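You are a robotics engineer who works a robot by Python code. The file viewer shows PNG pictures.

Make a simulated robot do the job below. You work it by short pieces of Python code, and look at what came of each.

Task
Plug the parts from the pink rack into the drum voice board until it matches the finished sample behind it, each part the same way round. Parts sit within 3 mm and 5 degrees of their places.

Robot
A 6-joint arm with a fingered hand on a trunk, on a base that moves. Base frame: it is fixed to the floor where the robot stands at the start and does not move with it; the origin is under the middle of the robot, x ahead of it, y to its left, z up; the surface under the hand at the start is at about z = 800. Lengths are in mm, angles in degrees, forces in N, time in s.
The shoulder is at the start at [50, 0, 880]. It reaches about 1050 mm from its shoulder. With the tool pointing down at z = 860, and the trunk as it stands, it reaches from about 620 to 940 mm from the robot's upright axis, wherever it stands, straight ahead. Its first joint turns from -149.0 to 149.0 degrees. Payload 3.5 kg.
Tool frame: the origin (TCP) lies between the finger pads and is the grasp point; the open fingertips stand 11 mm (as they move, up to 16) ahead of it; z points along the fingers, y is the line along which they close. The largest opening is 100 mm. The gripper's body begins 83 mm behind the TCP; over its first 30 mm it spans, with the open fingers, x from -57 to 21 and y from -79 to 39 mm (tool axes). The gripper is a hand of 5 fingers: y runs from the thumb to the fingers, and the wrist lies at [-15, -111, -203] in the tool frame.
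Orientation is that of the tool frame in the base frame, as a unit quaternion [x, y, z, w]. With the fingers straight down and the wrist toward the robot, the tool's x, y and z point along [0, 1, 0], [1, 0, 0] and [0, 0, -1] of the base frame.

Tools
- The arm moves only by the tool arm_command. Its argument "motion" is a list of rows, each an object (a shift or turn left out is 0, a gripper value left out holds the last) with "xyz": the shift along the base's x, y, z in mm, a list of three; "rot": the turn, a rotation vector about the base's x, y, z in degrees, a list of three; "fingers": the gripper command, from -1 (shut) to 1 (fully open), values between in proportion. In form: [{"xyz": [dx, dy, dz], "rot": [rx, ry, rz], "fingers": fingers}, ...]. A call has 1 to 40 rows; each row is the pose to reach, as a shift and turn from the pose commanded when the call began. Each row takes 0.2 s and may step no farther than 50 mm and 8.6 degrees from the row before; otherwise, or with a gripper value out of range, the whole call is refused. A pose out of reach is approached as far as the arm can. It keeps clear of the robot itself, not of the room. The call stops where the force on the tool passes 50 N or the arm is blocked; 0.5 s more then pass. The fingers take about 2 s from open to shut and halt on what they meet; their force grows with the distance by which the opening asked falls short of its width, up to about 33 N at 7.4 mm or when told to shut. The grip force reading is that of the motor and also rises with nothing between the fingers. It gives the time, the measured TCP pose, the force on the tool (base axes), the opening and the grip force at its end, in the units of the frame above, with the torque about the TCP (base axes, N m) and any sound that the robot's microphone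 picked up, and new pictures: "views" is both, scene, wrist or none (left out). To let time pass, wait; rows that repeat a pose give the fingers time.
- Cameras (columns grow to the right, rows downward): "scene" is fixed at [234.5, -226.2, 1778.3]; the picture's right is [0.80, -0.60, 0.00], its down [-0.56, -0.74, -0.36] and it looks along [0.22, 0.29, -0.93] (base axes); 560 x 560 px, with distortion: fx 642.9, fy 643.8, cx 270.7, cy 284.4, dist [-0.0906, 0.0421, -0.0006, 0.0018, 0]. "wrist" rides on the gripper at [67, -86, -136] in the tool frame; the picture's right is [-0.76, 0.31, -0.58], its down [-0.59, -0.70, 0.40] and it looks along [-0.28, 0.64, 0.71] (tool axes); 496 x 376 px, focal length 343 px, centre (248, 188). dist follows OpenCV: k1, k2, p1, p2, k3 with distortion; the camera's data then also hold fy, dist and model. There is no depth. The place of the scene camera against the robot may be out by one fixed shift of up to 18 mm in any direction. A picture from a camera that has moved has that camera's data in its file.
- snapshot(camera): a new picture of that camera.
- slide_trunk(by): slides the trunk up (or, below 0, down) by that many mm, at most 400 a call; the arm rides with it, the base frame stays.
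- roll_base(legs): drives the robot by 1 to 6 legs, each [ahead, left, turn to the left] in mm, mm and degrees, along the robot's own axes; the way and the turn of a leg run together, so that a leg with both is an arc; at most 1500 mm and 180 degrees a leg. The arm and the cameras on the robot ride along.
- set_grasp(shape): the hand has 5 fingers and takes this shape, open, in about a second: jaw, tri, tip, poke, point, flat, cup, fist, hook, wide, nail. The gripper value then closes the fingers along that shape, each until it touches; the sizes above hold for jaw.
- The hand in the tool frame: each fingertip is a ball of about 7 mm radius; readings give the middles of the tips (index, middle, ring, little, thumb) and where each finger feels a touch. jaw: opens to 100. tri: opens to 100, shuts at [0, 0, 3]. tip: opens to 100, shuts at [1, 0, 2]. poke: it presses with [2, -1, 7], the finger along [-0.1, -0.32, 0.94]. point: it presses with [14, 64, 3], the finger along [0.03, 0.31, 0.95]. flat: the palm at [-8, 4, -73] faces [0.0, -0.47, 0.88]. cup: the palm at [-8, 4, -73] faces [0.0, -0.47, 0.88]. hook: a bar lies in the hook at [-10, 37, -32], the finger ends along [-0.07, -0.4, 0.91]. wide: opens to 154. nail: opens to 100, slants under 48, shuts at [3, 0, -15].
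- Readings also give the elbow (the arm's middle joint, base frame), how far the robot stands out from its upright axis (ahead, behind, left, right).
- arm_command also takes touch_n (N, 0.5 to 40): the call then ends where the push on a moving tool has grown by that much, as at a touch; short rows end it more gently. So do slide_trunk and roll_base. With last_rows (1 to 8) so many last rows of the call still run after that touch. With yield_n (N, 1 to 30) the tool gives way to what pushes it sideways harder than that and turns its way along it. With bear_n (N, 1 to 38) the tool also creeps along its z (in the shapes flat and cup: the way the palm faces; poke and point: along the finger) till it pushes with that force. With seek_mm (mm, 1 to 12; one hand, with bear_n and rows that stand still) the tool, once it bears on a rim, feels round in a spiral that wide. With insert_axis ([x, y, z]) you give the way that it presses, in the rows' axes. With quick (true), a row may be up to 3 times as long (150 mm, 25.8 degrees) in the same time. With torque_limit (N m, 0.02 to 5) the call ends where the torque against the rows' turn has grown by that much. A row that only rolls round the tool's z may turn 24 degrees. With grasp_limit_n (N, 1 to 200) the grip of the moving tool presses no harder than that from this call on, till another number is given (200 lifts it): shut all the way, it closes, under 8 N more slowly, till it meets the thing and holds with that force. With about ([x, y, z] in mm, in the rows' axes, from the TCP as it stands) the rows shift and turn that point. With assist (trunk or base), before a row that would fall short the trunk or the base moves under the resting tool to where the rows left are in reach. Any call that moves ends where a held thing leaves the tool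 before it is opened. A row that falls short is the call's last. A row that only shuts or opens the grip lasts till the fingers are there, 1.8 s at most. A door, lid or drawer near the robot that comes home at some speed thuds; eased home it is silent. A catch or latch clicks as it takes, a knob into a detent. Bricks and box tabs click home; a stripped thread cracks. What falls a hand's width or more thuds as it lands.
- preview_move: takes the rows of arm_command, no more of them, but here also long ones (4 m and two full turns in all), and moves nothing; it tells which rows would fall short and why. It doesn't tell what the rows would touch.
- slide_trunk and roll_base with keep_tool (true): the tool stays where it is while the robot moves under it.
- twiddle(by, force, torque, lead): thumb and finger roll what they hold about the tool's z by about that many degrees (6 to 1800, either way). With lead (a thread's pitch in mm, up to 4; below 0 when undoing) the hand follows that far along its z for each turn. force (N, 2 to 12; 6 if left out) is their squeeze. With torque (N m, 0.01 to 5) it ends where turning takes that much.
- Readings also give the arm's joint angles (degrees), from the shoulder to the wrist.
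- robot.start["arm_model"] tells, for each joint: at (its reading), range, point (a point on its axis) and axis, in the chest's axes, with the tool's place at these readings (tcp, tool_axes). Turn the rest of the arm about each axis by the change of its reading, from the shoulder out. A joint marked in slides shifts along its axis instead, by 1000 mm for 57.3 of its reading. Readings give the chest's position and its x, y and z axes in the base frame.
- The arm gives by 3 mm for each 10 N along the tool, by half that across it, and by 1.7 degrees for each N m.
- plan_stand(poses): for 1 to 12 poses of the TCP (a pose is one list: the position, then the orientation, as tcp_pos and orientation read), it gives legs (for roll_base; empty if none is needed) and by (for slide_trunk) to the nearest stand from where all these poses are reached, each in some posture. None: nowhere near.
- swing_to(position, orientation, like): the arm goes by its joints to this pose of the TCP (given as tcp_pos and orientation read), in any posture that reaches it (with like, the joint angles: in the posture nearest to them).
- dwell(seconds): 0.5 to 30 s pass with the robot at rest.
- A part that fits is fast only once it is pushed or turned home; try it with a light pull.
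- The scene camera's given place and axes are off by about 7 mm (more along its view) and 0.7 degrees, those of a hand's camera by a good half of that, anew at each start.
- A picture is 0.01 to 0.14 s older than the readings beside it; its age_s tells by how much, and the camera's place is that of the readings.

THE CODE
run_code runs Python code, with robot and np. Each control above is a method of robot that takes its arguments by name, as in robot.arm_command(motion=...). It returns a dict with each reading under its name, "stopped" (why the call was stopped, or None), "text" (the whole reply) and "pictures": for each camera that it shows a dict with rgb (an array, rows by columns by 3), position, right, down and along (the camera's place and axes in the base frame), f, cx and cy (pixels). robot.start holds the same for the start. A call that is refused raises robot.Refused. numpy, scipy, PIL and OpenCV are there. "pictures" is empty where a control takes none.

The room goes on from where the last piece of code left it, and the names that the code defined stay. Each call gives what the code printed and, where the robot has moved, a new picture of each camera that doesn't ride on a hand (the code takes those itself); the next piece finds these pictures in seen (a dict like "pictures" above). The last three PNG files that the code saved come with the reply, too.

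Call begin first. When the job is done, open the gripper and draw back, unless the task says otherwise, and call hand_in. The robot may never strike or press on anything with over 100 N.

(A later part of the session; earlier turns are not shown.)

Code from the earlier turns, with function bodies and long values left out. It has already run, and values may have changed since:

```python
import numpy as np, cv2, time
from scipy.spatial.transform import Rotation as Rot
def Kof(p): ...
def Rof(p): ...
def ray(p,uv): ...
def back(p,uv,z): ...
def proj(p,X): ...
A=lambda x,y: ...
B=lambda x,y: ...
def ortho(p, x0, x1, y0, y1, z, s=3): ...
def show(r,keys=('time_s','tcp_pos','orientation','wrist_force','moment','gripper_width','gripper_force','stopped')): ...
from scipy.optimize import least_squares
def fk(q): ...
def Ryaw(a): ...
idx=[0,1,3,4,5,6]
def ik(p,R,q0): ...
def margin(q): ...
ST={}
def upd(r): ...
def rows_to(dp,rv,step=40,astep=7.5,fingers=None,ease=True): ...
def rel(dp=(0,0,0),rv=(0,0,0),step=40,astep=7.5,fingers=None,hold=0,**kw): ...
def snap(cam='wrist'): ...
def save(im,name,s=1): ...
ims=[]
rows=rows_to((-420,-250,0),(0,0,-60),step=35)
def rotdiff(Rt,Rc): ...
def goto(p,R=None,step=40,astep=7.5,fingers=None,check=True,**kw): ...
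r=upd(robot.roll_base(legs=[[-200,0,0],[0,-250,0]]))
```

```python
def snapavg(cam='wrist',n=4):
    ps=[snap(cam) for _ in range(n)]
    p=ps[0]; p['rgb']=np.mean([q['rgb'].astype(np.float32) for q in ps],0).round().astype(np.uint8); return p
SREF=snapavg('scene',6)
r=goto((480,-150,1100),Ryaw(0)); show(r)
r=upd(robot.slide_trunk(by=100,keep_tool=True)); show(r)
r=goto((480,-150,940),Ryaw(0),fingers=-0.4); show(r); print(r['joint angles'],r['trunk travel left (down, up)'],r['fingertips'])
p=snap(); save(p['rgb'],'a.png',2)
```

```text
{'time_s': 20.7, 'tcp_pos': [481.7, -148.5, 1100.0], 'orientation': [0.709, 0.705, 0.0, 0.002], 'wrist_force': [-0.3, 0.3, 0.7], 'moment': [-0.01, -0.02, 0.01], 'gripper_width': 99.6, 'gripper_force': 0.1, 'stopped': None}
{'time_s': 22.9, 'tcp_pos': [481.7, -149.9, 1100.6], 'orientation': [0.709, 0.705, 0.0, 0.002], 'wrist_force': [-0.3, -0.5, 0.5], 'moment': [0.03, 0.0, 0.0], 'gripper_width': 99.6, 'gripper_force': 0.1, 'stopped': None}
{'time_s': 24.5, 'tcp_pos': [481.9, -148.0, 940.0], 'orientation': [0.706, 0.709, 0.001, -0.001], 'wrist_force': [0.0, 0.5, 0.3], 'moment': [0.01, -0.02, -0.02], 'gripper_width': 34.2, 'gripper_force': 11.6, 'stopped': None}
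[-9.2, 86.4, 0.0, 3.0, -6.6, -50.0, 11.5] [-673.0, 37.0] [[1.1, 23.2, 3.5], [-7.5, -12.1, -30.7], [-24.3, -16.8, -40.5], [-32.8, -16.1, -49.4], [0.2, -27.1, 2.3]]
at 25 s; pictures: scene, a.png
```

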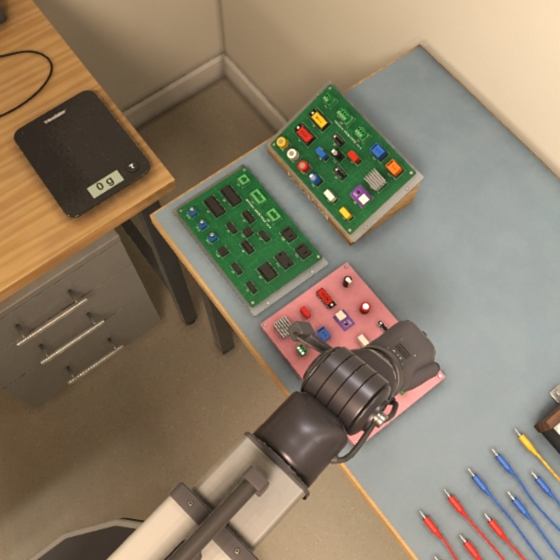

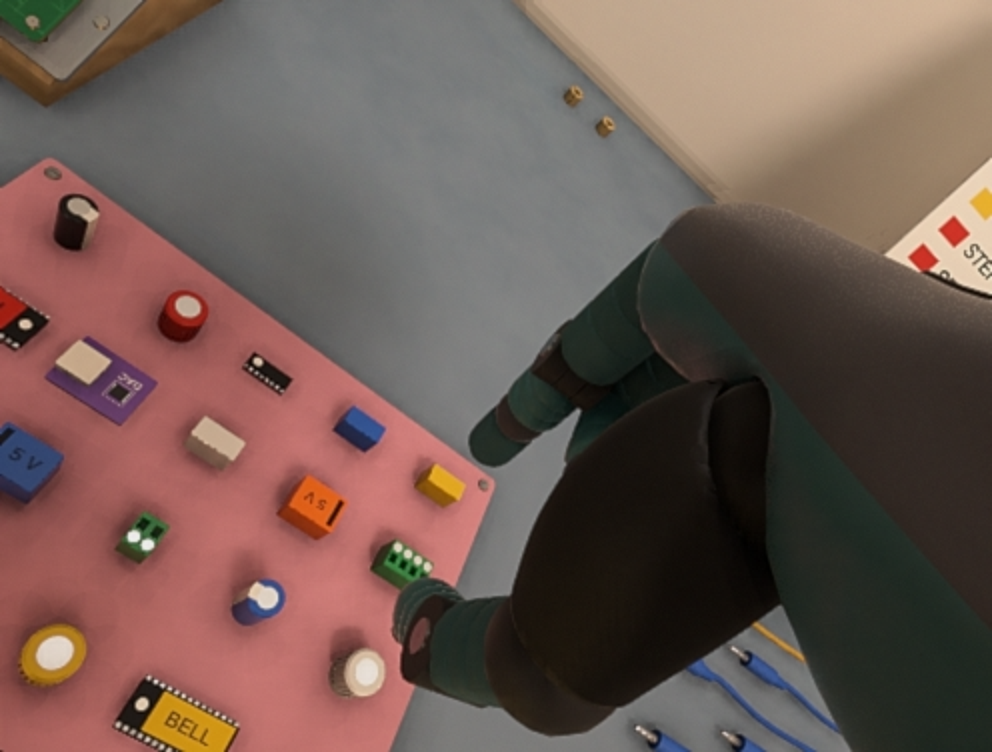

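```python
import pickle
V=[]
def view(p,R=None,**kw):
    goto(p,R,**kw); upd(robot.dwell(seconds=0.5)); q=snapavg('wrist',3); V.append(q); return q
def sheet(ims,name,cols=2,s=1.5):
    ims=[cv2.resize(i,None,fx=s,fy=s,interpolation=cv2.INTER_CUBIC) for i in ims]
    while len(ims)%cols: ims.append(np.zeros_like(ims[0]))
    save(np.vstack([np.hstack(ims[i:i+cols]) for i in range(0,len(ims),cols)]),name)
for P in[(470,-190,900),(470,-110,900),(470,-40,900),(540,-40,880),(540,-120,880),(540,-200,880)]:
    q=view(P,Ryaw(0)); print(q['tcp'],q['position'])
sheet([v['rgb'] for v in V[:4]],'a.png',s=1.6)
sheet([v['rgb'] for v in V[4:6]],'b.png',s=1.6)
```

```text
[ 468.7 -190.2  898.9] [ 382.  -122.7 1036.6]
[ 469.7 -111.5  901.7] [ 383.8  -43.2 1038.5]
[467.8 -38.4 898.9] [ 381.6   29.6 1036.4]
[539.8 -39.1 881.4] [ 454.1   28.4 1017.4]
[ 541.7 -119.9  880. ] [ 458.1  -53.4 1016.2]
[ 540.9 -201.6  877.6] [ 454.2 -134.  1014.1]
at 34 s; pictures: scene, a.png, b.png
```

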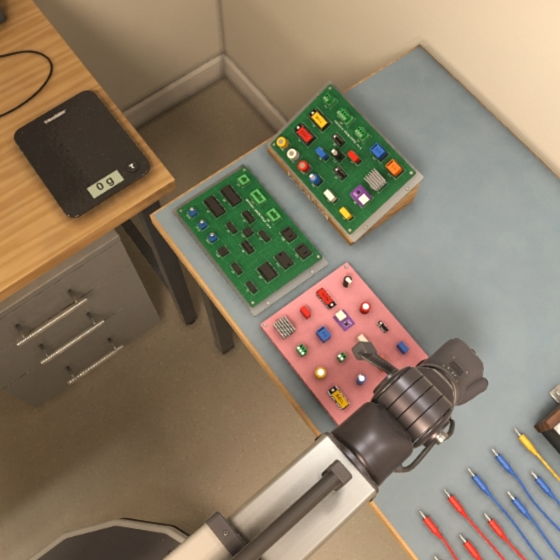

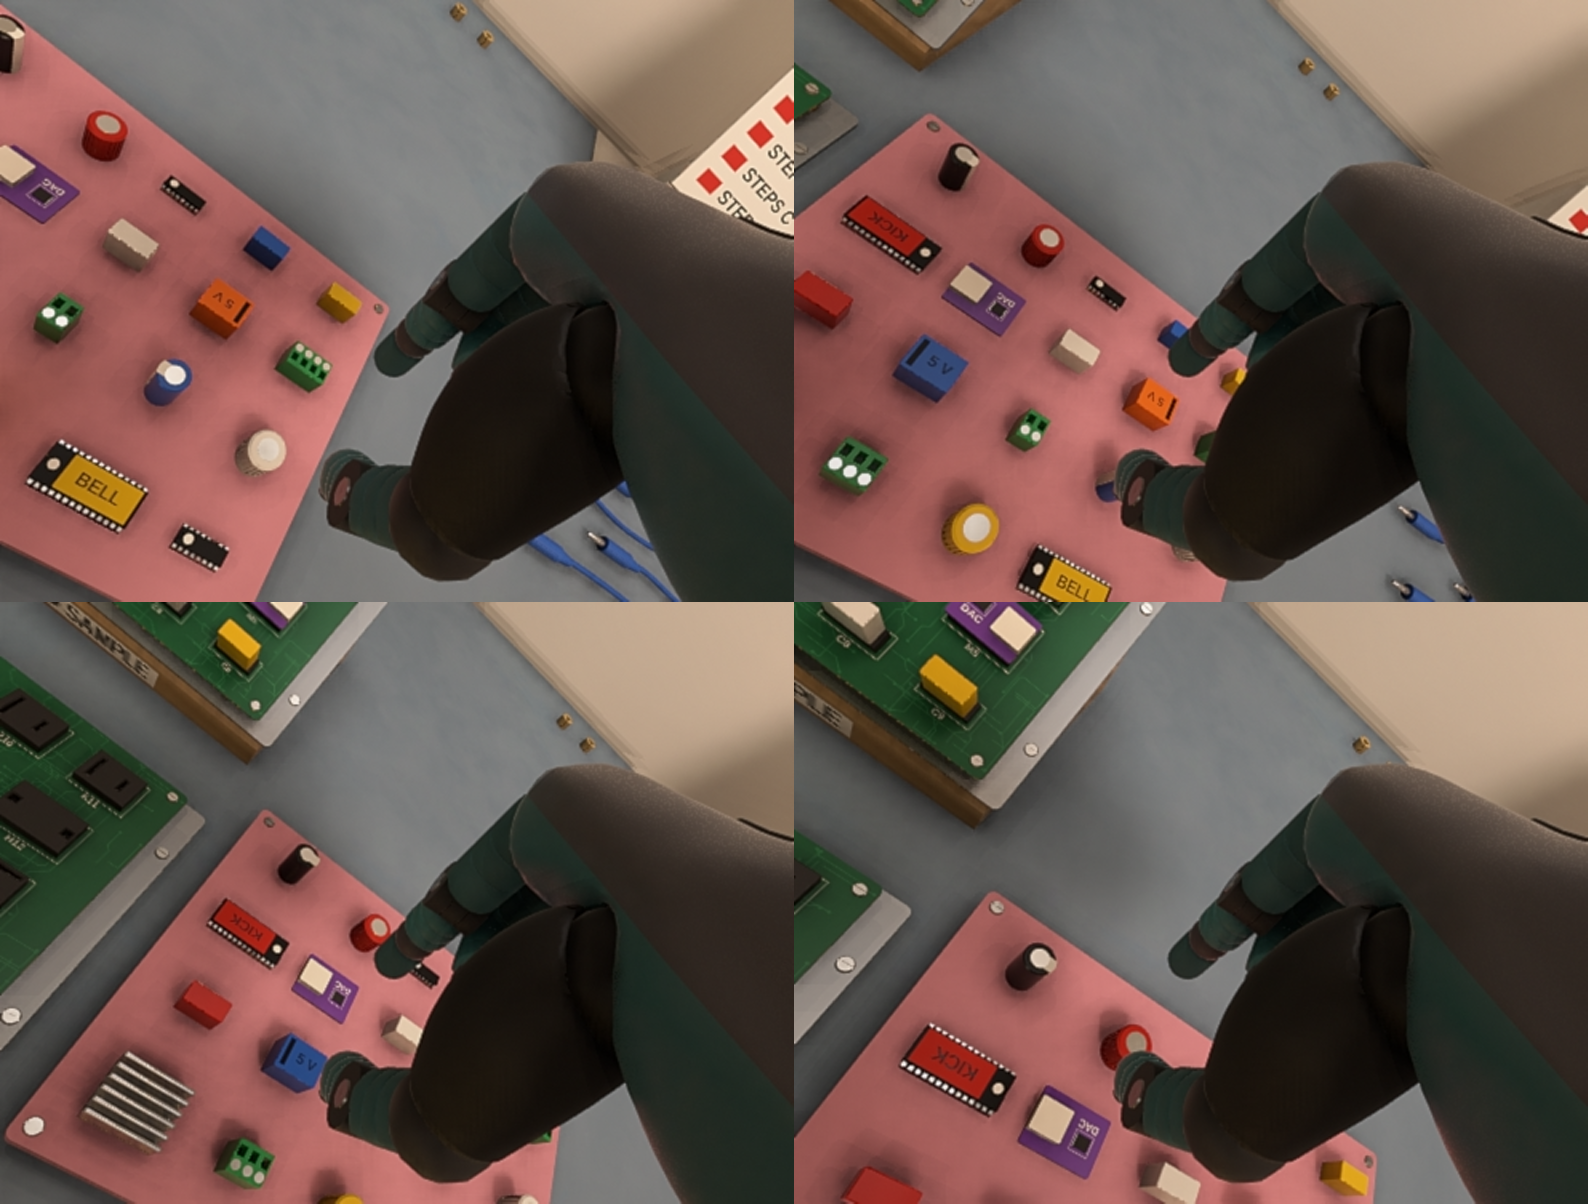

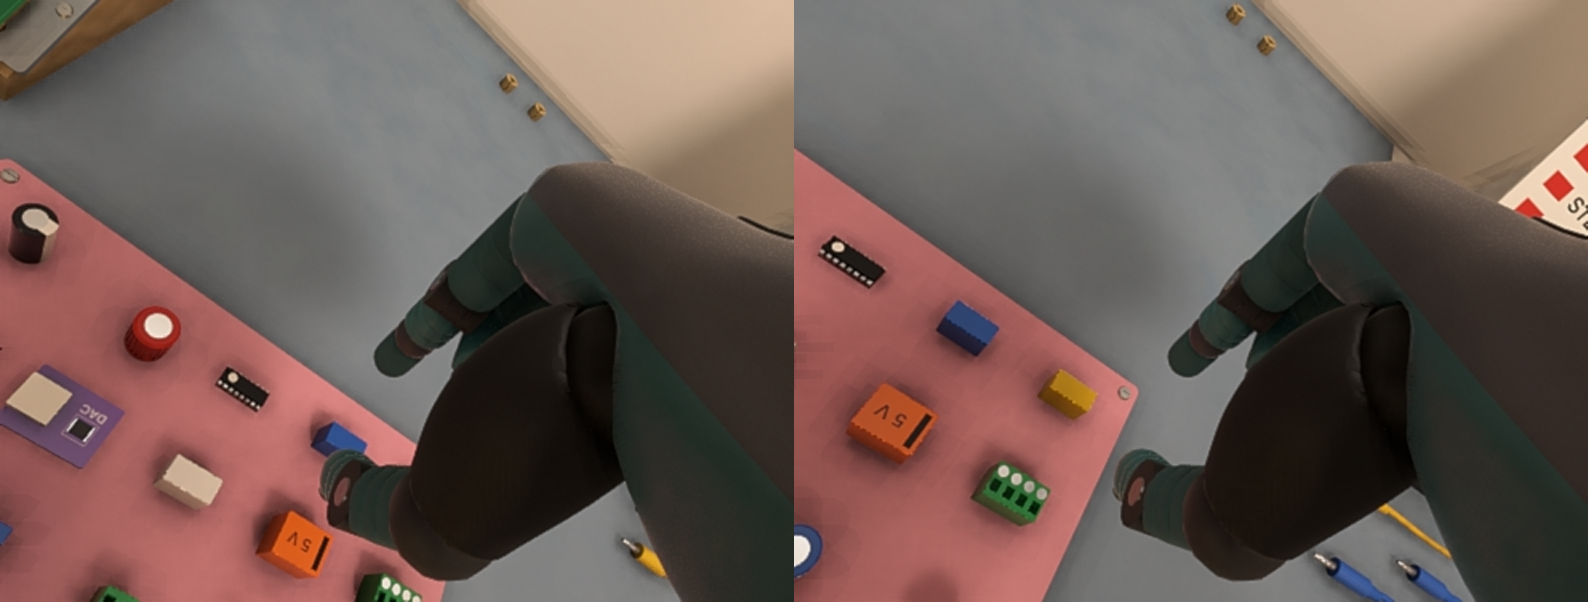

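```python
for P in[(480,30,890),(440,90,880),(440,160,880),(440,220,880),(510,210,880),(510,140,880),(510,70,880)]:
    q=view(P,Ryaw(0)); print(q['tcp'],q['position'],ST['r']['joint angles'])
sheet([v['rgb'] for v in V[6:10]],'a.png',s=1.6)
sheet([v['rgb'] for v in V[10:13]],'b.png',s=1.6)
```

```text
[480.2  32.1 889.3] [ 396.2  100.7 1025.8] [-27.1, 81.9, 0.0, 6.5, -21.2, -50.2, 36.0]
[438.6  88.3 879.8] [ 353.   154.9 1018.9] [-33.8, 81.0, 0.0, 6.1, -24.9, -51.6, 44.3]
[440.8 161.6 881.8] [ 355.8  230.  1018.9] [-39.3, 81.7, 0.0, 8.6, -27.5, -54.7, 50.1]
[440.2 218.9 879.4] [ 353.8  284.9 1016.6] [-43.1, 82.0, 0.0, 10.7, -28.9, -56.4, 53.4]
[509.4 209.4 879.7] [ 422.6  277.8 1016.3] [-39.0, 82.5, 0.0, 13.4, -27.4, -55.2, 49.1]
[510.9 139.2 880.5] [ 425.5  208.1 1018.1] [-34.1, 82.1, 0.0, 11.1, -24.6, -52.8, 43.7]
[508.8  71.5 879.4] [ 423.1  139.7 1016.4] [-29.1, 81.6, 0.0, 9.0, -21.9, -50.4, 38.2]
at 45 s; pictures: scene, a.png, b.png
```

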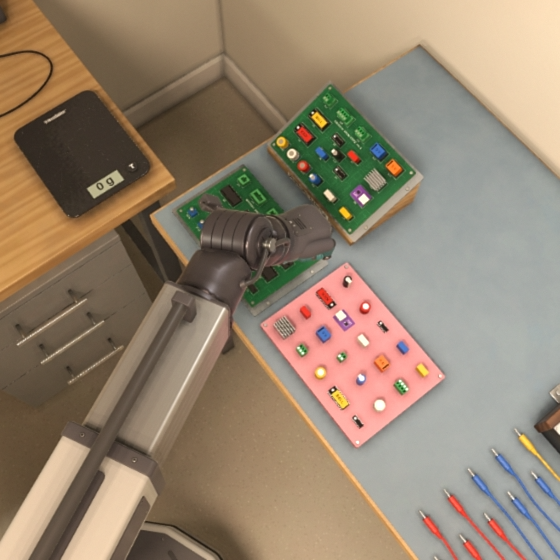

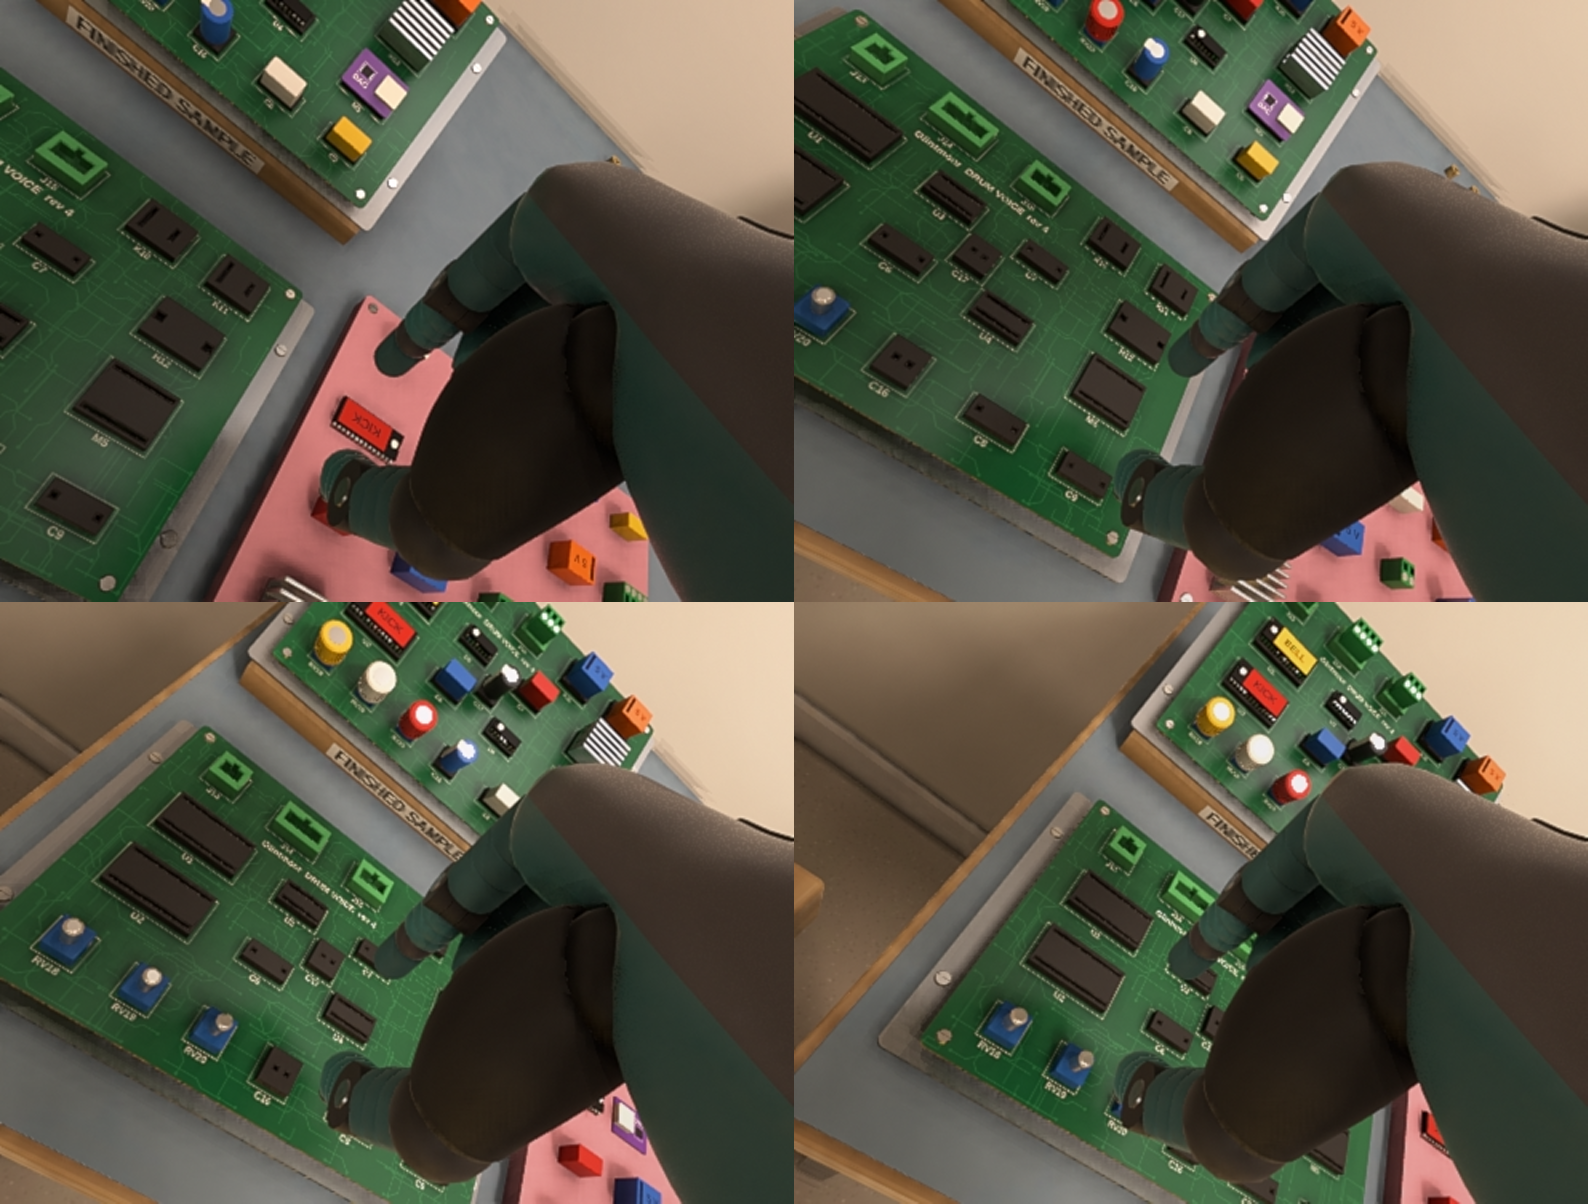

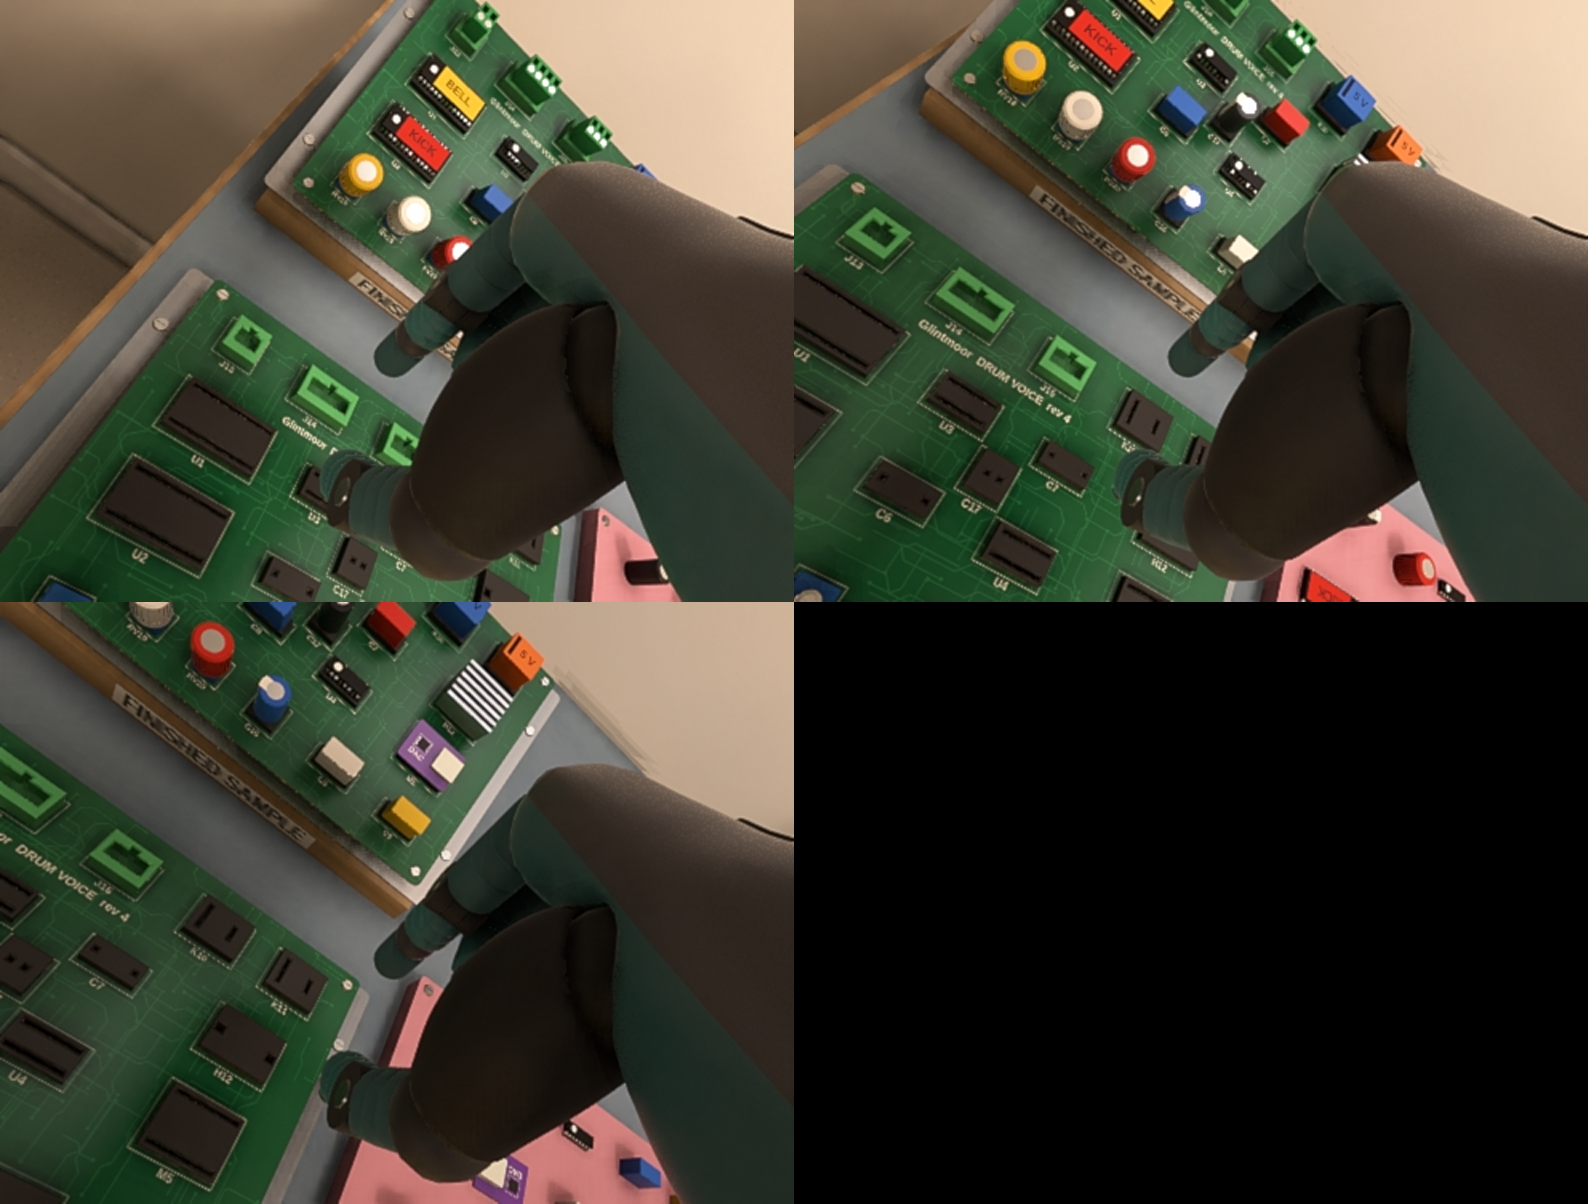

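```python
goto((520,40,960),Ryaw(0))
for P in[(620,20,955),(620,100,955),(620,160,955)]:
    q=view(P,Ryaw(0)); print(q['tcp'],q['position'],ST['r']['joint angles'])
sheet([v['rgb'][:, :300] for v in V[13:16]],'a.png',s=2.2,cols=3)
goto((500,140,955),Ryaw(0))
for P,a in[((470,130,900),-45),((440,160,900),-90),((500,90,900),45),((540,120,900),80)]:
    q=view(P,Ryaw(a)); print(q['tcp'],q['position'],ST['r']['joint angles'])
sheet([v['rgb'] for v in V[16:20]],'b.png',s=1.5)
pickle.dump(V,open('V.pkl','wb'))
```

```text
[619.3  23.  954.9] [ 531.6   90.3 1091.2] [-21.4, 88.5, 0.0, 13.1, -15.6, -53.9, 26.4]
[620.2  97.7 957.5] [ 535.2  166.5 1093.1] [-26.7, 88.8, 0.0, 15.0, -18.7, -56.4, 32.3]
[620.6 161.  952.1] [ 536.1  229.3 1089.1] [-30.9, 88.5, 0.0, 16.8, -21.6, -57.8, 37.6]
[468.7 129.8 899.4] [ 455.1  238.2 1035. ] [-40.0, 83.9, 0.0, 12.5, -37.3, -81.9, 89.6]
[440.8 158.7 900.2] [ 508.8  245.8 1035.7] [-41.9, 84.6, 0.0, 17.3, -28.2, -109.0, 128.2]
[501.4  90.2 899.7] [ 392.5   78.3 1035.5] [-23.2, 83.4, 0.0, 9.3, 17.3, -49.9, -29.0]
[540.1 120.7 899.4] [ 460.7   49.5 1036.4] [-20.7, 84.3, 0.0, 15.0, 34.2, -67.8, -68.2]
at 63 s; pictures: scene, a.png, b.png
```

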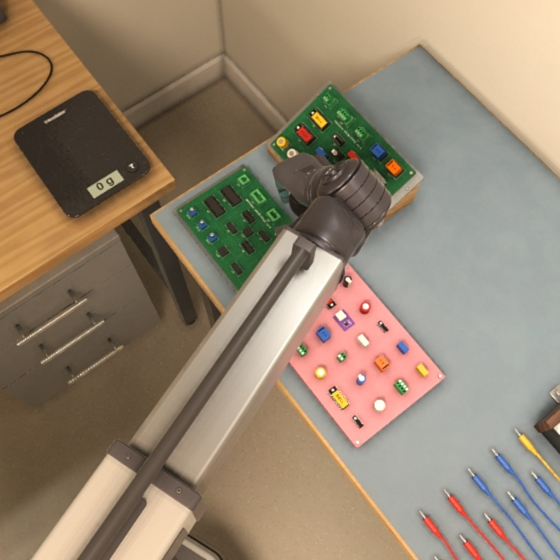

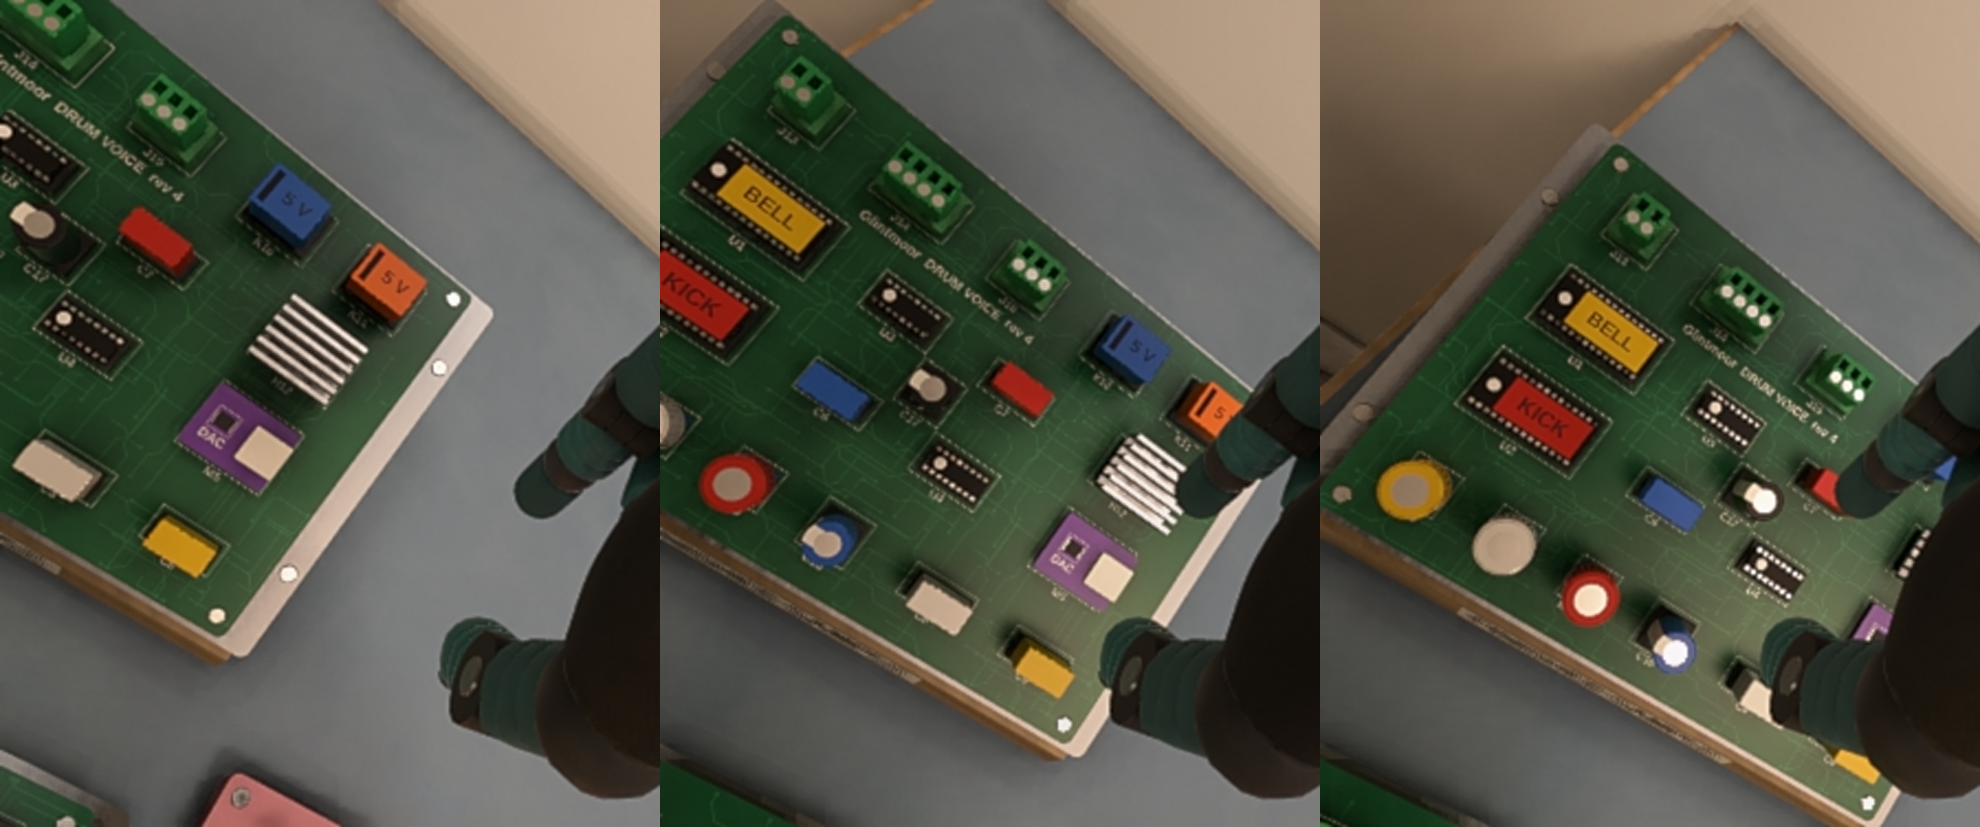

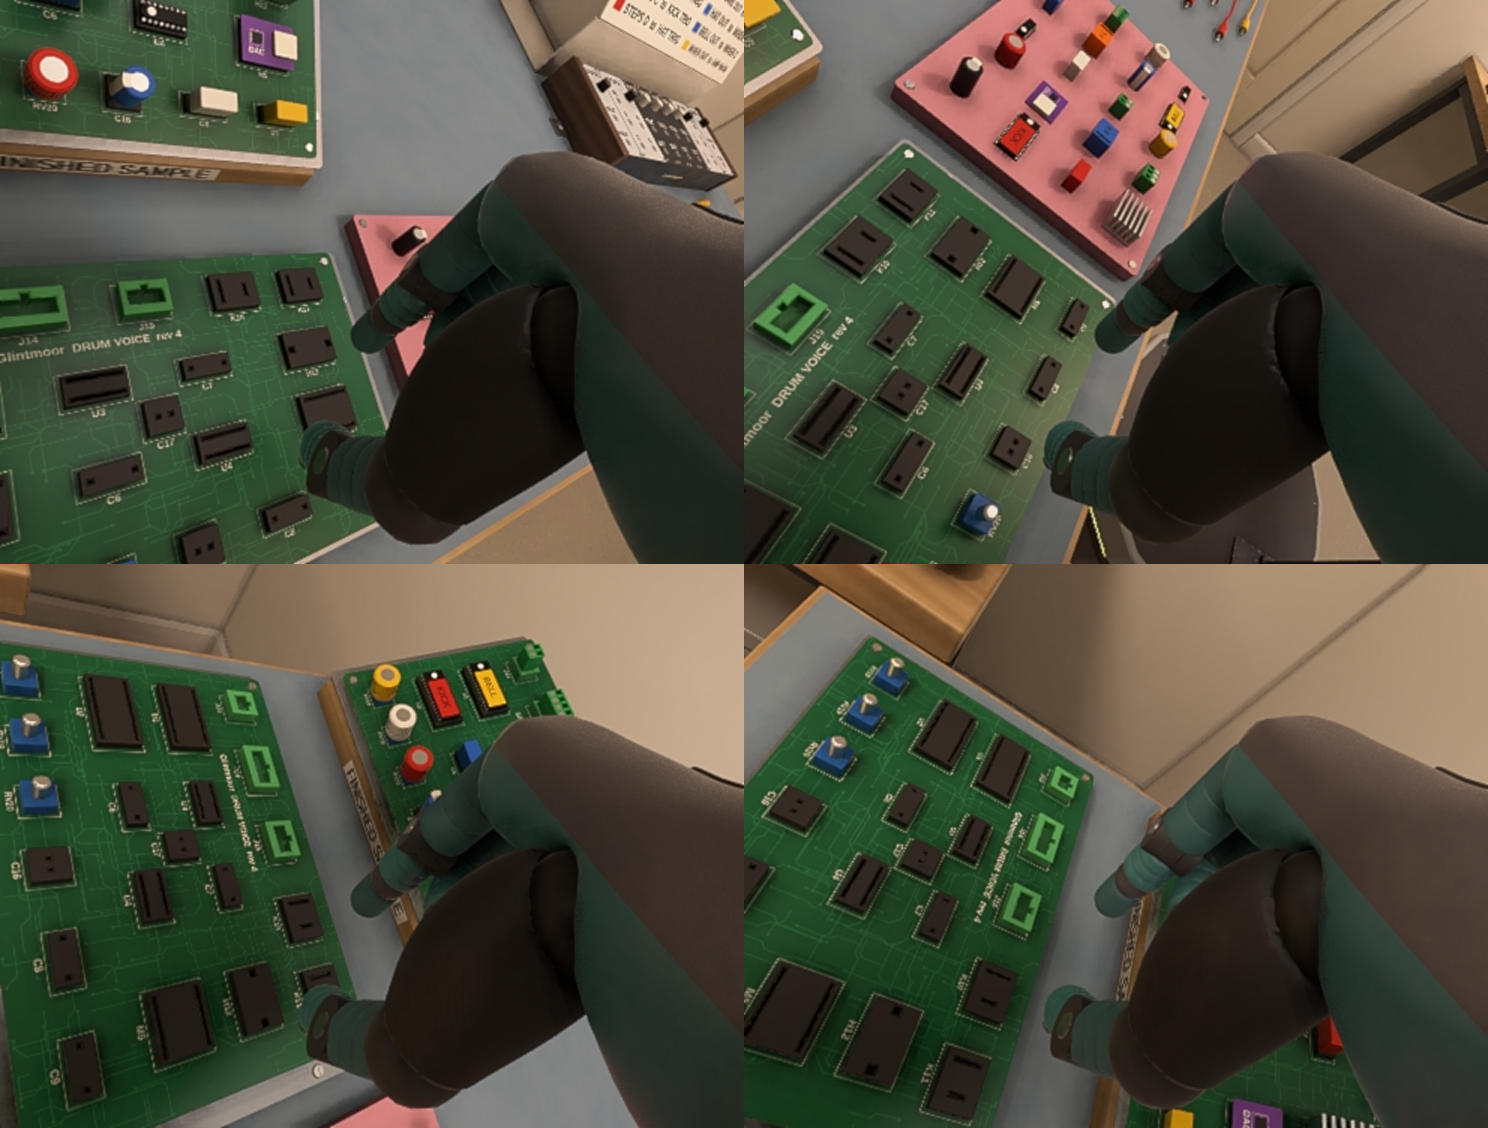

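```python
# hand mask (opening 34)
HM=np.ones((376,496),np.uint8)*255
poly=np.array([(228,222),(244,196),(262,170),(316,120),(335,97),(365,97),(420,120),(496,143),(496,376),(385,376),(385,310),(320,352),(280,368),(245,352),(200,335),(194,300),(204,276),(250,282),(262,240),(245,242)])
cv2.fillPoly(HM,[poly],0)
def gray(im): return cv2.cvtColor(im,cv2.COLOR_RGB2GRAY).astype(np.float32)
def orthoM(p,x0,x1,y0,y1,z,s,mask=None):
    o=ortho(p,x0,x1,y0,y1,z,s)
    q=dict(p); m=(HM if mask is None else mask).copy(); m[:2]=0;m[-2:]=0;m[:,:2]=0;m[:,-2:]=0; q['rgb']=m
    return o,ortho(q,x0,x1,y0,y1,z,s)>250
BI=[6,7,8,9,10,11,12,16,17,18,19]
outs=[]
for i in [7,8,11,12,16,17,18,19]:
    o,m=orthoM(V[i],395,575,35,295,810,2); o[~m]=0; outs.append(o)
sheet(outs,'a.png',cols=3,s=1)
```

```text
at 63 s; pictures: a.png
```

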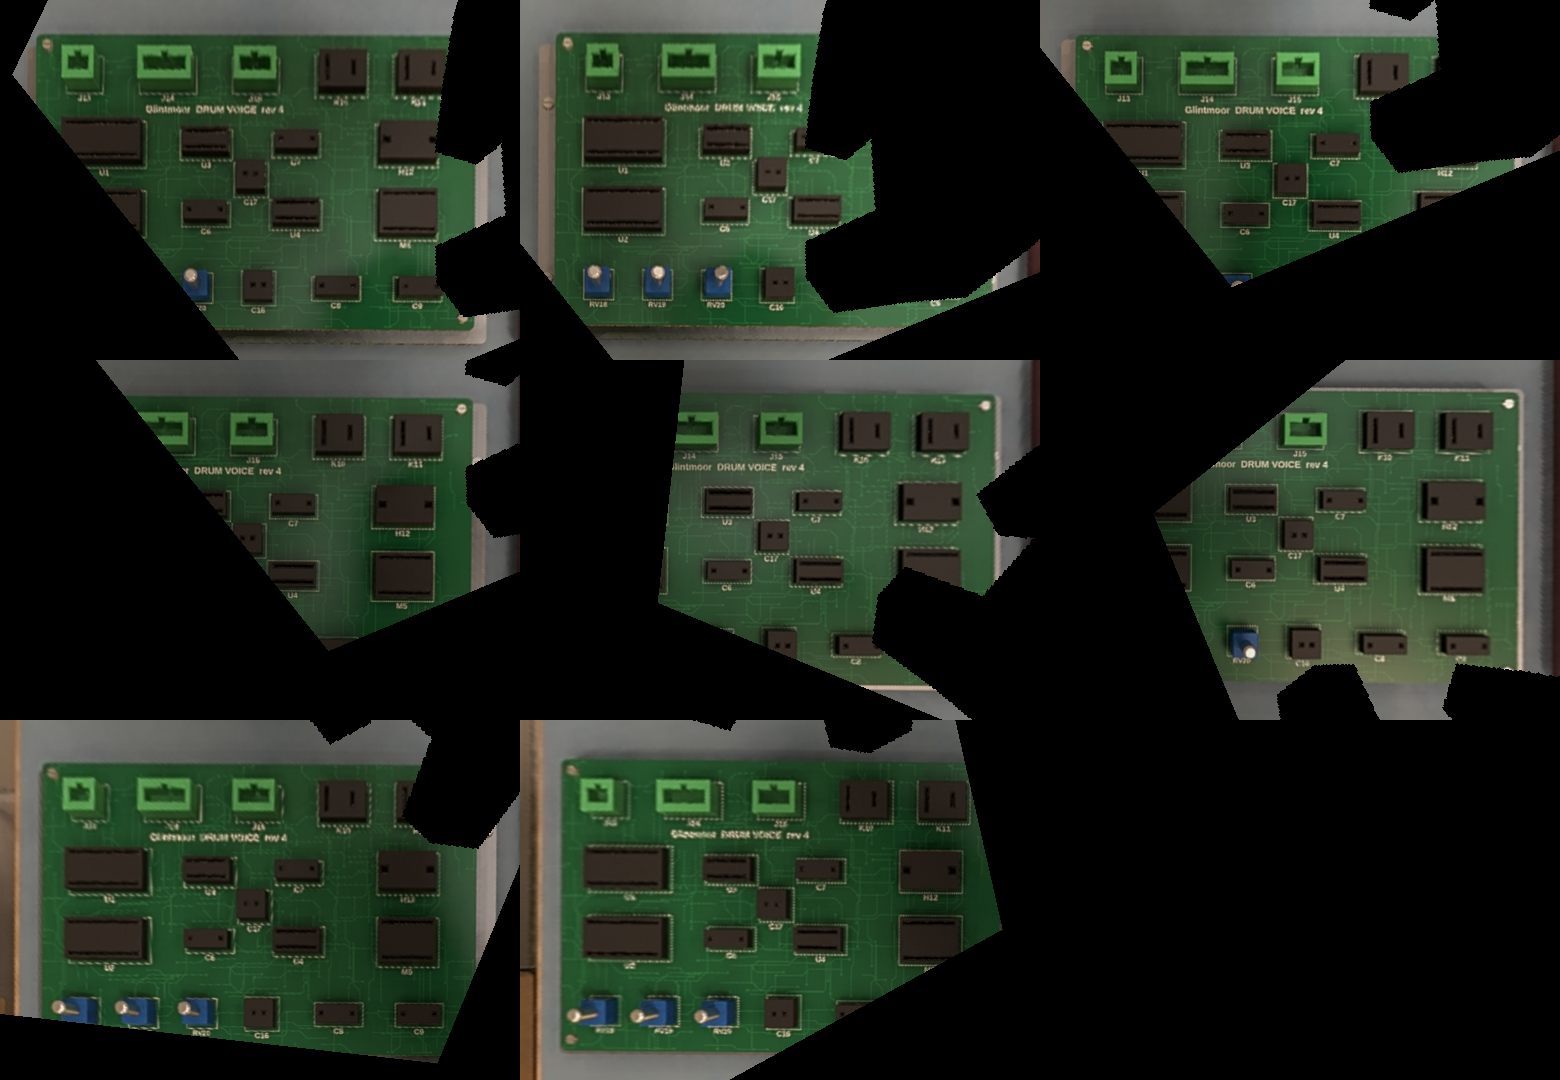

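```python
# socket: x,y,size x,size y,height
SK={'J13':[541,254,17,17,7],'J14':[541,211,17,27,7],'J15':[541,167.5,17,22,7],'K10':[539,125,21,24,5],'K11':[539,86,21,24,5],
'U1':[503.5,243.5,22,40,5],'U3':[503.5,192,13,24,5],'C7':[503.5,147.5,12,23,5],'H12':[503.5,92.5,21,30,5],'C17':[486,170,15,15,5],
'U2':[469,243.5,22,40,5],'C6':[469,192,12,23,5],'U4':[469,147.5,13,24,5],'M5':[469,92.5,24,30,5],
'RV18':[432,256.5,14,14,20],'RV19':[432,226.5,14,14,20],'RV20':[432,196.5,14,14,20],'C16':[432,166,15,15,5],'C8':[432,127,12,23,5],'C9':[432,86.5,12,23,5]}
GX=(405,565,45,285);GS=3
def g2w(u,v): return np.array([GX[1]-np.asarray(v)/GS,GX[3]-np.asarray(u)/GS])
def w2g(x,y): return np.array([(GX[3]-np.asarray(y))*GS,(GX[1]-np.asarray(x))*GS])
def pcbmask(p,zb,extra=None,dil=1.0):
    m=np.zeros(((GX[1]-GX[0])*GS,(GX[3]-GX[2])*GS),np.uint8)
    a=w2g(555,275);b=w2g(414,58); m[int(a[1]):int(b[1]),int(a[0]):int(b[0])]=1
    o=np.array(p['position'])
    for k,(x,y,sx,sy,h) in SK.items():
        if extra and k in extra: sx,sy,h=extra[k]
        C=np.array([[x+i*(sx/2+dil),y+j*(sy/2+dil),zb+l*h] for i in(-1,1) for j in(-1,1) for l in(0,1)])
        Q=o+(C-o)*((zb-o[2])/(C[:,2]-o[2]))[:,None]
        cv2.fillConvexPoly(m,cv2.convexHull(np.round(w2g(Q[:,0],Q[:,1]).T).astype(np.int32)),0)
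    return m>0
def hp(o,m):
    g=np.log(gray(o)+15); mf=m.astype(np.float32)
    a=cv2.GaussianBlur(g*mf,(0,0),1.0)/(cv2.GaussianBlur(mf,(0,0),1.0)+1e-4)
    b=cv2.GaussianBlur(g*mf,(0,0),5)/(cv2.GaussianBlur(mf,(0,0),5)+1e-4)
    h=(a-b)*mf
    return (np.tanh(h/0.12)*0.12).astype(np.float32)
def prep(p,zb,mask=None,extra=None):
    o,m=orthoM(p,*GX,zb,GS,mask); m&=pcbmask(p,zb,extra); return hp(o,m),m
def pmatch(A,mA,B,mB,u,v,hw=36,sr=14):
    H,W=A.shape
    if u-hw<0 or v-hw<0 or u+hw>W or v+hw>H: return None
    t=A[v-hw:v+hw,u-hw:u+hw];tm=mA[v-hw:v+hw,u-hw:u+hw].astype(np.float32)
    if tm.mean()<0.3: return None
    Bp=cv2.copyMakeBorder(B,sr,sr,sr,sr,cv2.BORDER_CONSTANT);Mp=cv2.copyMakeBorder(mB.astype(np.float32),sr,sr,sr,sr,cv2.BORDER_CONSTANT)
    s=Bp[v-hw:v+hw+2*sr,u-hw:u+hw+2*sr];sm=Mp[v-hw:v+hw+2*sr,u-hw:u+hw+2*sr]
    cc=lambda a,b:cv2.matchTemplate(a,b,cv2.TM_CCORR)
    n=cc(sm,tm)
    if n[sr,sr]<0.25*4*hw*hw: return None
    c=cc(s,t)/np.sqrt(np.maximum(cc(s*s,tm),1e-6)*np.maximum(cc(sm,t*t),1e-6))
    j,i=np.unravel_index(np.argmax(c),c.shape)
    if i in(0,2*sr) or j in(0,2*sr): return None
    di=0.5*(c[j,i-1]-c[j,i+1])/(c[j,i-1]-2*c[j,i]+c[j,i+1]);dj=0.5*(c[j-1,i]-c[j+1,i])/(c[j-1,i]-2*c[j,i]+c[j+1,i])
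    w=t*t*sm[j:j+2*hw,i:i+2*hw]; w=w/w.sum()
    cu=u-hw+(w.sum(0)*np.arange(2*hw)).sum();cv_=v-hw+(w.sum(1)*np.arange(2*hw)).sum()
    return cu,cv_,i+di-sr,j+dj-sr,c[j,i]
def pairs(views,zb,sr=14,thr=0.55):
    P={i:prep(views[i],zb) for i in views};out=[]
    ks=list(views)
    for a in ks:
        for b in ks:
            if b<=a: continue
            for v in range(36,445,45):
                for u in range(36,685,46):
                    r=pmatch(*P[a],*P[b],u,v,sr=sr)
                    if r is None or r[4]<thr: continue
                    ua=proj(views[a],np.r_[g2w(r[0],r[1]),zb])[0];ub=proj(views[b],np.r_[g2w(r[0]+r[2],r[1]+r[3]),zb])[0]
                    out.append((a,b,*ua,*ub,r[4]))
    return np.array(out)
t=time.time();PM=pairs({i:V[i] for i in BI},810);print(len(PM),time.time()-t)
# nominal mount
for i in [0,7,17,19]:
    v=V[i]; print(v['Rt'].T@(v['position']-v['tcp']),(v['Rt'].T@Rof(v)).round(4).ravel())
```

```text
2095 44.793030977249146
[  68.26  -86.41 -137.51] [-0.76 -0.59 -0.28  0.31 -0.7   0.64 -0.58  0.4   0.72]
[  66.55  -85.98 -138.88] [-0.76 -0.59 -0.28  0.31 -0.7   0.64 -0.57  0.4   0.71]
[  67.28  -87.24 -135.77] [-0.76 -0.59 -0.28  0.31 -0.7   0.64 -0.58  0.4   0.71]
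[  66.96  -84.24 -136.25] [-0.76 -0.59 -0.29  0.31 -0.7   0.64 -0.58  0.4   0.71]
at 63 s; pictures: none, as the robot has not moved
```

```python
def rvm(r): return Rot.from_rotvec(np.radians(r)).as_matrix()
def mkcam(v,pos,R):
    q=dict(v);q['position']=np.array(pos);q['right'],q['down'],q['along']=R.T;return q
def fray(R,f,uv): return np.c_[(uv[:,0]-248)/f,(uv[:,1]-188)/f,np.ones(len(uv))]@R.T
def fproj(pos,R,f,X):
    c=(X-pos)@R; return np.c_[248+f*c[:,0]/c[:,2],188+f*c[:,1]/c[:,2]]
def BA(PM,ids,sp=0.7,sa=0.2):
    n=len(ids)
    groups=[(a,b,PM[(PM[:,0]==a)&(PM[:,1]==b)]) for a in ids for b in ids if a<b]
    groups=[g for g in groups if len(g[2])]
    R_={i:Rof(V[i]) for i in ids}
    def cams(x):
        C={}
        for k,i in enumerate(ids):
            d=x[10+6*k:16+6*k]
            C[i]=(V[i]['position']+R_[i]@x[0:3]+d[:3],rvm(d[3:])@R_[i]@rvm(x[3:6]))
        return C
    def res(x,split=False):
        C=cams(x);zb=810+x[6];f=342.9+x[7];o=[]
        for a,b,g in groups:
            X=[]
            for c,uv in((a,g[:,2:4]),(b,g[:,4:6])):
                d=fray(C[c][1],f,uv+x[8:10]);X.append((C[c][0]+d*((zb-C[c][0][2])/d[:,2])[:,None])[:,:2])
            o.append((X[0]-X[1]).ravel())
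        o=np.concatenate(o)
        if split: return o
        o=o/0.25; o=np.sign(o)*np.sqrt(2*(np.sqrt(1+o*o)-1))*0.5
        return np.r_[o,x[0:3]/3,x[3:6]/0.5,x[7]/1.0,x[8:10]/0.5,(x[10:].reshape(n,6)/[sp,sp,sp,sa,sa,sa]).ravel()]
    s=least_squares(res,np.zeros(10+6*n))
    o=res(s.x,True)
    print('mount',s.x[:6],'zb',810+s.x[6],'df,dc',s.x[7:10],'med',np.median(abs(o)),'p90',np.percentile(abs(o),90))
    return s.x,cams(s.x)
x,C=BA(PM,BI)
print(x[10:].reshape(-1,6))
for i in BI:
    v=V[i];print(i,v['Rt'].T@(C[i][0]-v['tcp']),rotdiff(v['Rt'].T@C[i][1],V[7]['Rt'].T@C[7][1]))
```

```text
mount [ 3.64  0.6   2.66 -0.02 -0.29  0.01] zb 812.4600286676886 df,dc [0.29 0.25 0.33] med 0.04635841176576605 p90 0.16101664824615794
[[-0.55 -0.06  0.28  0.02  0.05 -0.02]
 [ 1.09  0.75 -1.02  0.    0.03 -0.05]
 [-0.87 -0.76  0.12 -0.07 -0.01 -0.06]
 [ 0.41 -0.04 -0.16  0.13  0.04  0.01]
 [-0.07  0.    0.15  0.01 -0.04  0.07]
 [-0.29 -0.75 -0.9   0.   -0.01  0.01]
 [-0.11 -0.18  0.2  -0.05  0.09  0.04]
 [ 0.23  0.37  0.15 -0.04  0.06 -0.02]
 [ 0.07  0.17  0.35  0.03 -0.01  0.01]
 [ 0.68  0.29  1.06  0.12 -0.05 -0.01]
 [-0.58  0.21 -0.23  0.05 -0.02  0.04]]
6 [  63.51  -82.16 -137.31] [ 0.16 -0.19  0.22]
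7 [  63.45  -82.48 -137.81] [0. 0. 0.]
8 [  63.73  -83.85 -136.95] [ 0.08 -0.08  0.04]
9 [  63.36  -83.21 -136.63] [ 0.12 -0.23  0.03]
10 [  64.35  -83.89 -137.17] [ 0.09 -0.26 -0.  ]
11 [  64.29  -83.67 -136.41] [-0.03 -0.19 -0.02]
12 [  64.17  -83.79 -136.92] [-0.06 -0.22 -0.02]
16 [  64.11  -83.65 -135.65] [ 0.01 -0.28  0.15]
17 [  63.5   -84.99 -136.07] [ 0.06 -0.15 -0.03]
18 [  64.62  -82.34 -136.73] [ 0.12 -0.16  0.02]
19 [  63.7   -81.73 -135.98] [ 0.02 -0.33  0.09]
at 63 s; pictures: none, as the robot has not moved
```

```python
ZB=810+x[6]
W={i:mkcam(V[i],*C[i]) for i in BI}
for i in W: W[i]['f']=342.9+x[7]; W[i]['cx']=248-x[8]; W[i]['cy']=188-x[9]
FF,CX,CY=342.9+x[7],248-x[8],188-x[9]
TC=np.mean([V[i]['Rt'].T@(C[i][0]-V[i]['tcp']) for i in BI],0)
RC=Rot.from_matrix([V[i]['Rt'].T@C[i][1] for i in BI]).mean().as_matrix()
MX=x[:6].copy()
print(TC,RC)
def corr(p):
    # camera pose from readings with corrected mount (mean of two readings)
    R=Rof(p);pos1=p['position']+R@MX[:3];R1=R@rvm(MX[3:6])
    pos2=p['tcp']+R1@RC.T@TC
    q=mkcam(p,0.6*pos1+0.4*pos2,R1);q['f'],q['cx'],q['cy']=FF,CX,CY;return q
def toolof(q):
    Rt=Rof(q)@RC.T; return q['position']-Rt@TC,Rt
num=0;den=0
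for i in BI:
    h,m=prep(W[i],ZB);
    xs,ys=np.meshgrid(np.arange(h.shape[1]),np.arange(h.shape[0]));X,Y=g2w(xs,ys);o=W[i]['position']
    d=np.sqrt((X-o[0])**2+(Y-o[1])**2+(ZB-o[2])**2);w=m*(200/d)**6
    num=num+h*w;den=den+w
MAP=(num/np.maximum(den,1e-6)).astype(np.float32);MAPM=den>0
def mosaic(views,box,z,s,pw=6):
    num=0;den=0
    for q in views:
        o,m=orthoM(q,*box,z,s)
        Y,X=np.meshgrid(box[3]-np.arange(o.shape[1])/s,box[1]-np.arange(o.shape[0])/s);c=q['position']
        d=np.sqrt((X-c[0])**2+(Y-c[1])**2+(z-c[2])**2);w=(m*(200/d)**pw)[...,None]
        num=num+o*w;den=den+w
    return (num/np.maximum(den,1e-9)).astype(np.uint8)
def bright(im,g=0.6): return (255*(im/255.)**g).astype(np.uint8)
save(bright(mosaic(W.values(),GX,ZB,6)),'a.png')
# socket top height: photo-consistency inside the socket tops
for k in ['U1','U3','C7','H12','C17','K10','M5','C8','J14','J15','RV19']:
    x0,y0,sx,sy,h=SK[k];box=(x0-sx/2-1,x0+sx/2+1,y0-sy/2-1,y0+sy/2+1);sc=[]
    hs=np.arange(2,12,0.25) if k[0]!='R' else np.arange(14,28,0.25)
    if k[0]=='R': box=(x0-5,x0+5,y0-5,y0+5)
    for h in hs:
        L=[]
        for q in W.values():
            o,m=orthoM(q,*box,ZB+h,3)
            if m.all():
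                g=np.log(gray(o)+10);g=g-cv2.GaussianBlur(g,(0,0),4);L.append(g/g.std())
        sc.append(np.mean(L,0).var())
    print(k,hs[np.argmax(sc)],round(max(sc),2),len(L))
```

```text
[  63.89  -83.25 -136.7 ] [[-0.76 -0.59 -0.28]
 [ 0.31 -0.7   0.64]
 [-0.57  0.4   0.72]]
U1 4.5 0.76 5
U3 4.75 0.76 7
C7 5.0 0.44 8
H12 5.25 0.51 5
C17 4.0 0.4 7
K10 5.0 0.65 8
M5 5.0 0.65 5
C8 2.0 0.51 3
J14 7.25 0.85 6
J15 7.25 0.85 8
RV19 15.75 0.69 4
at 63 s; pictures: a.png
```

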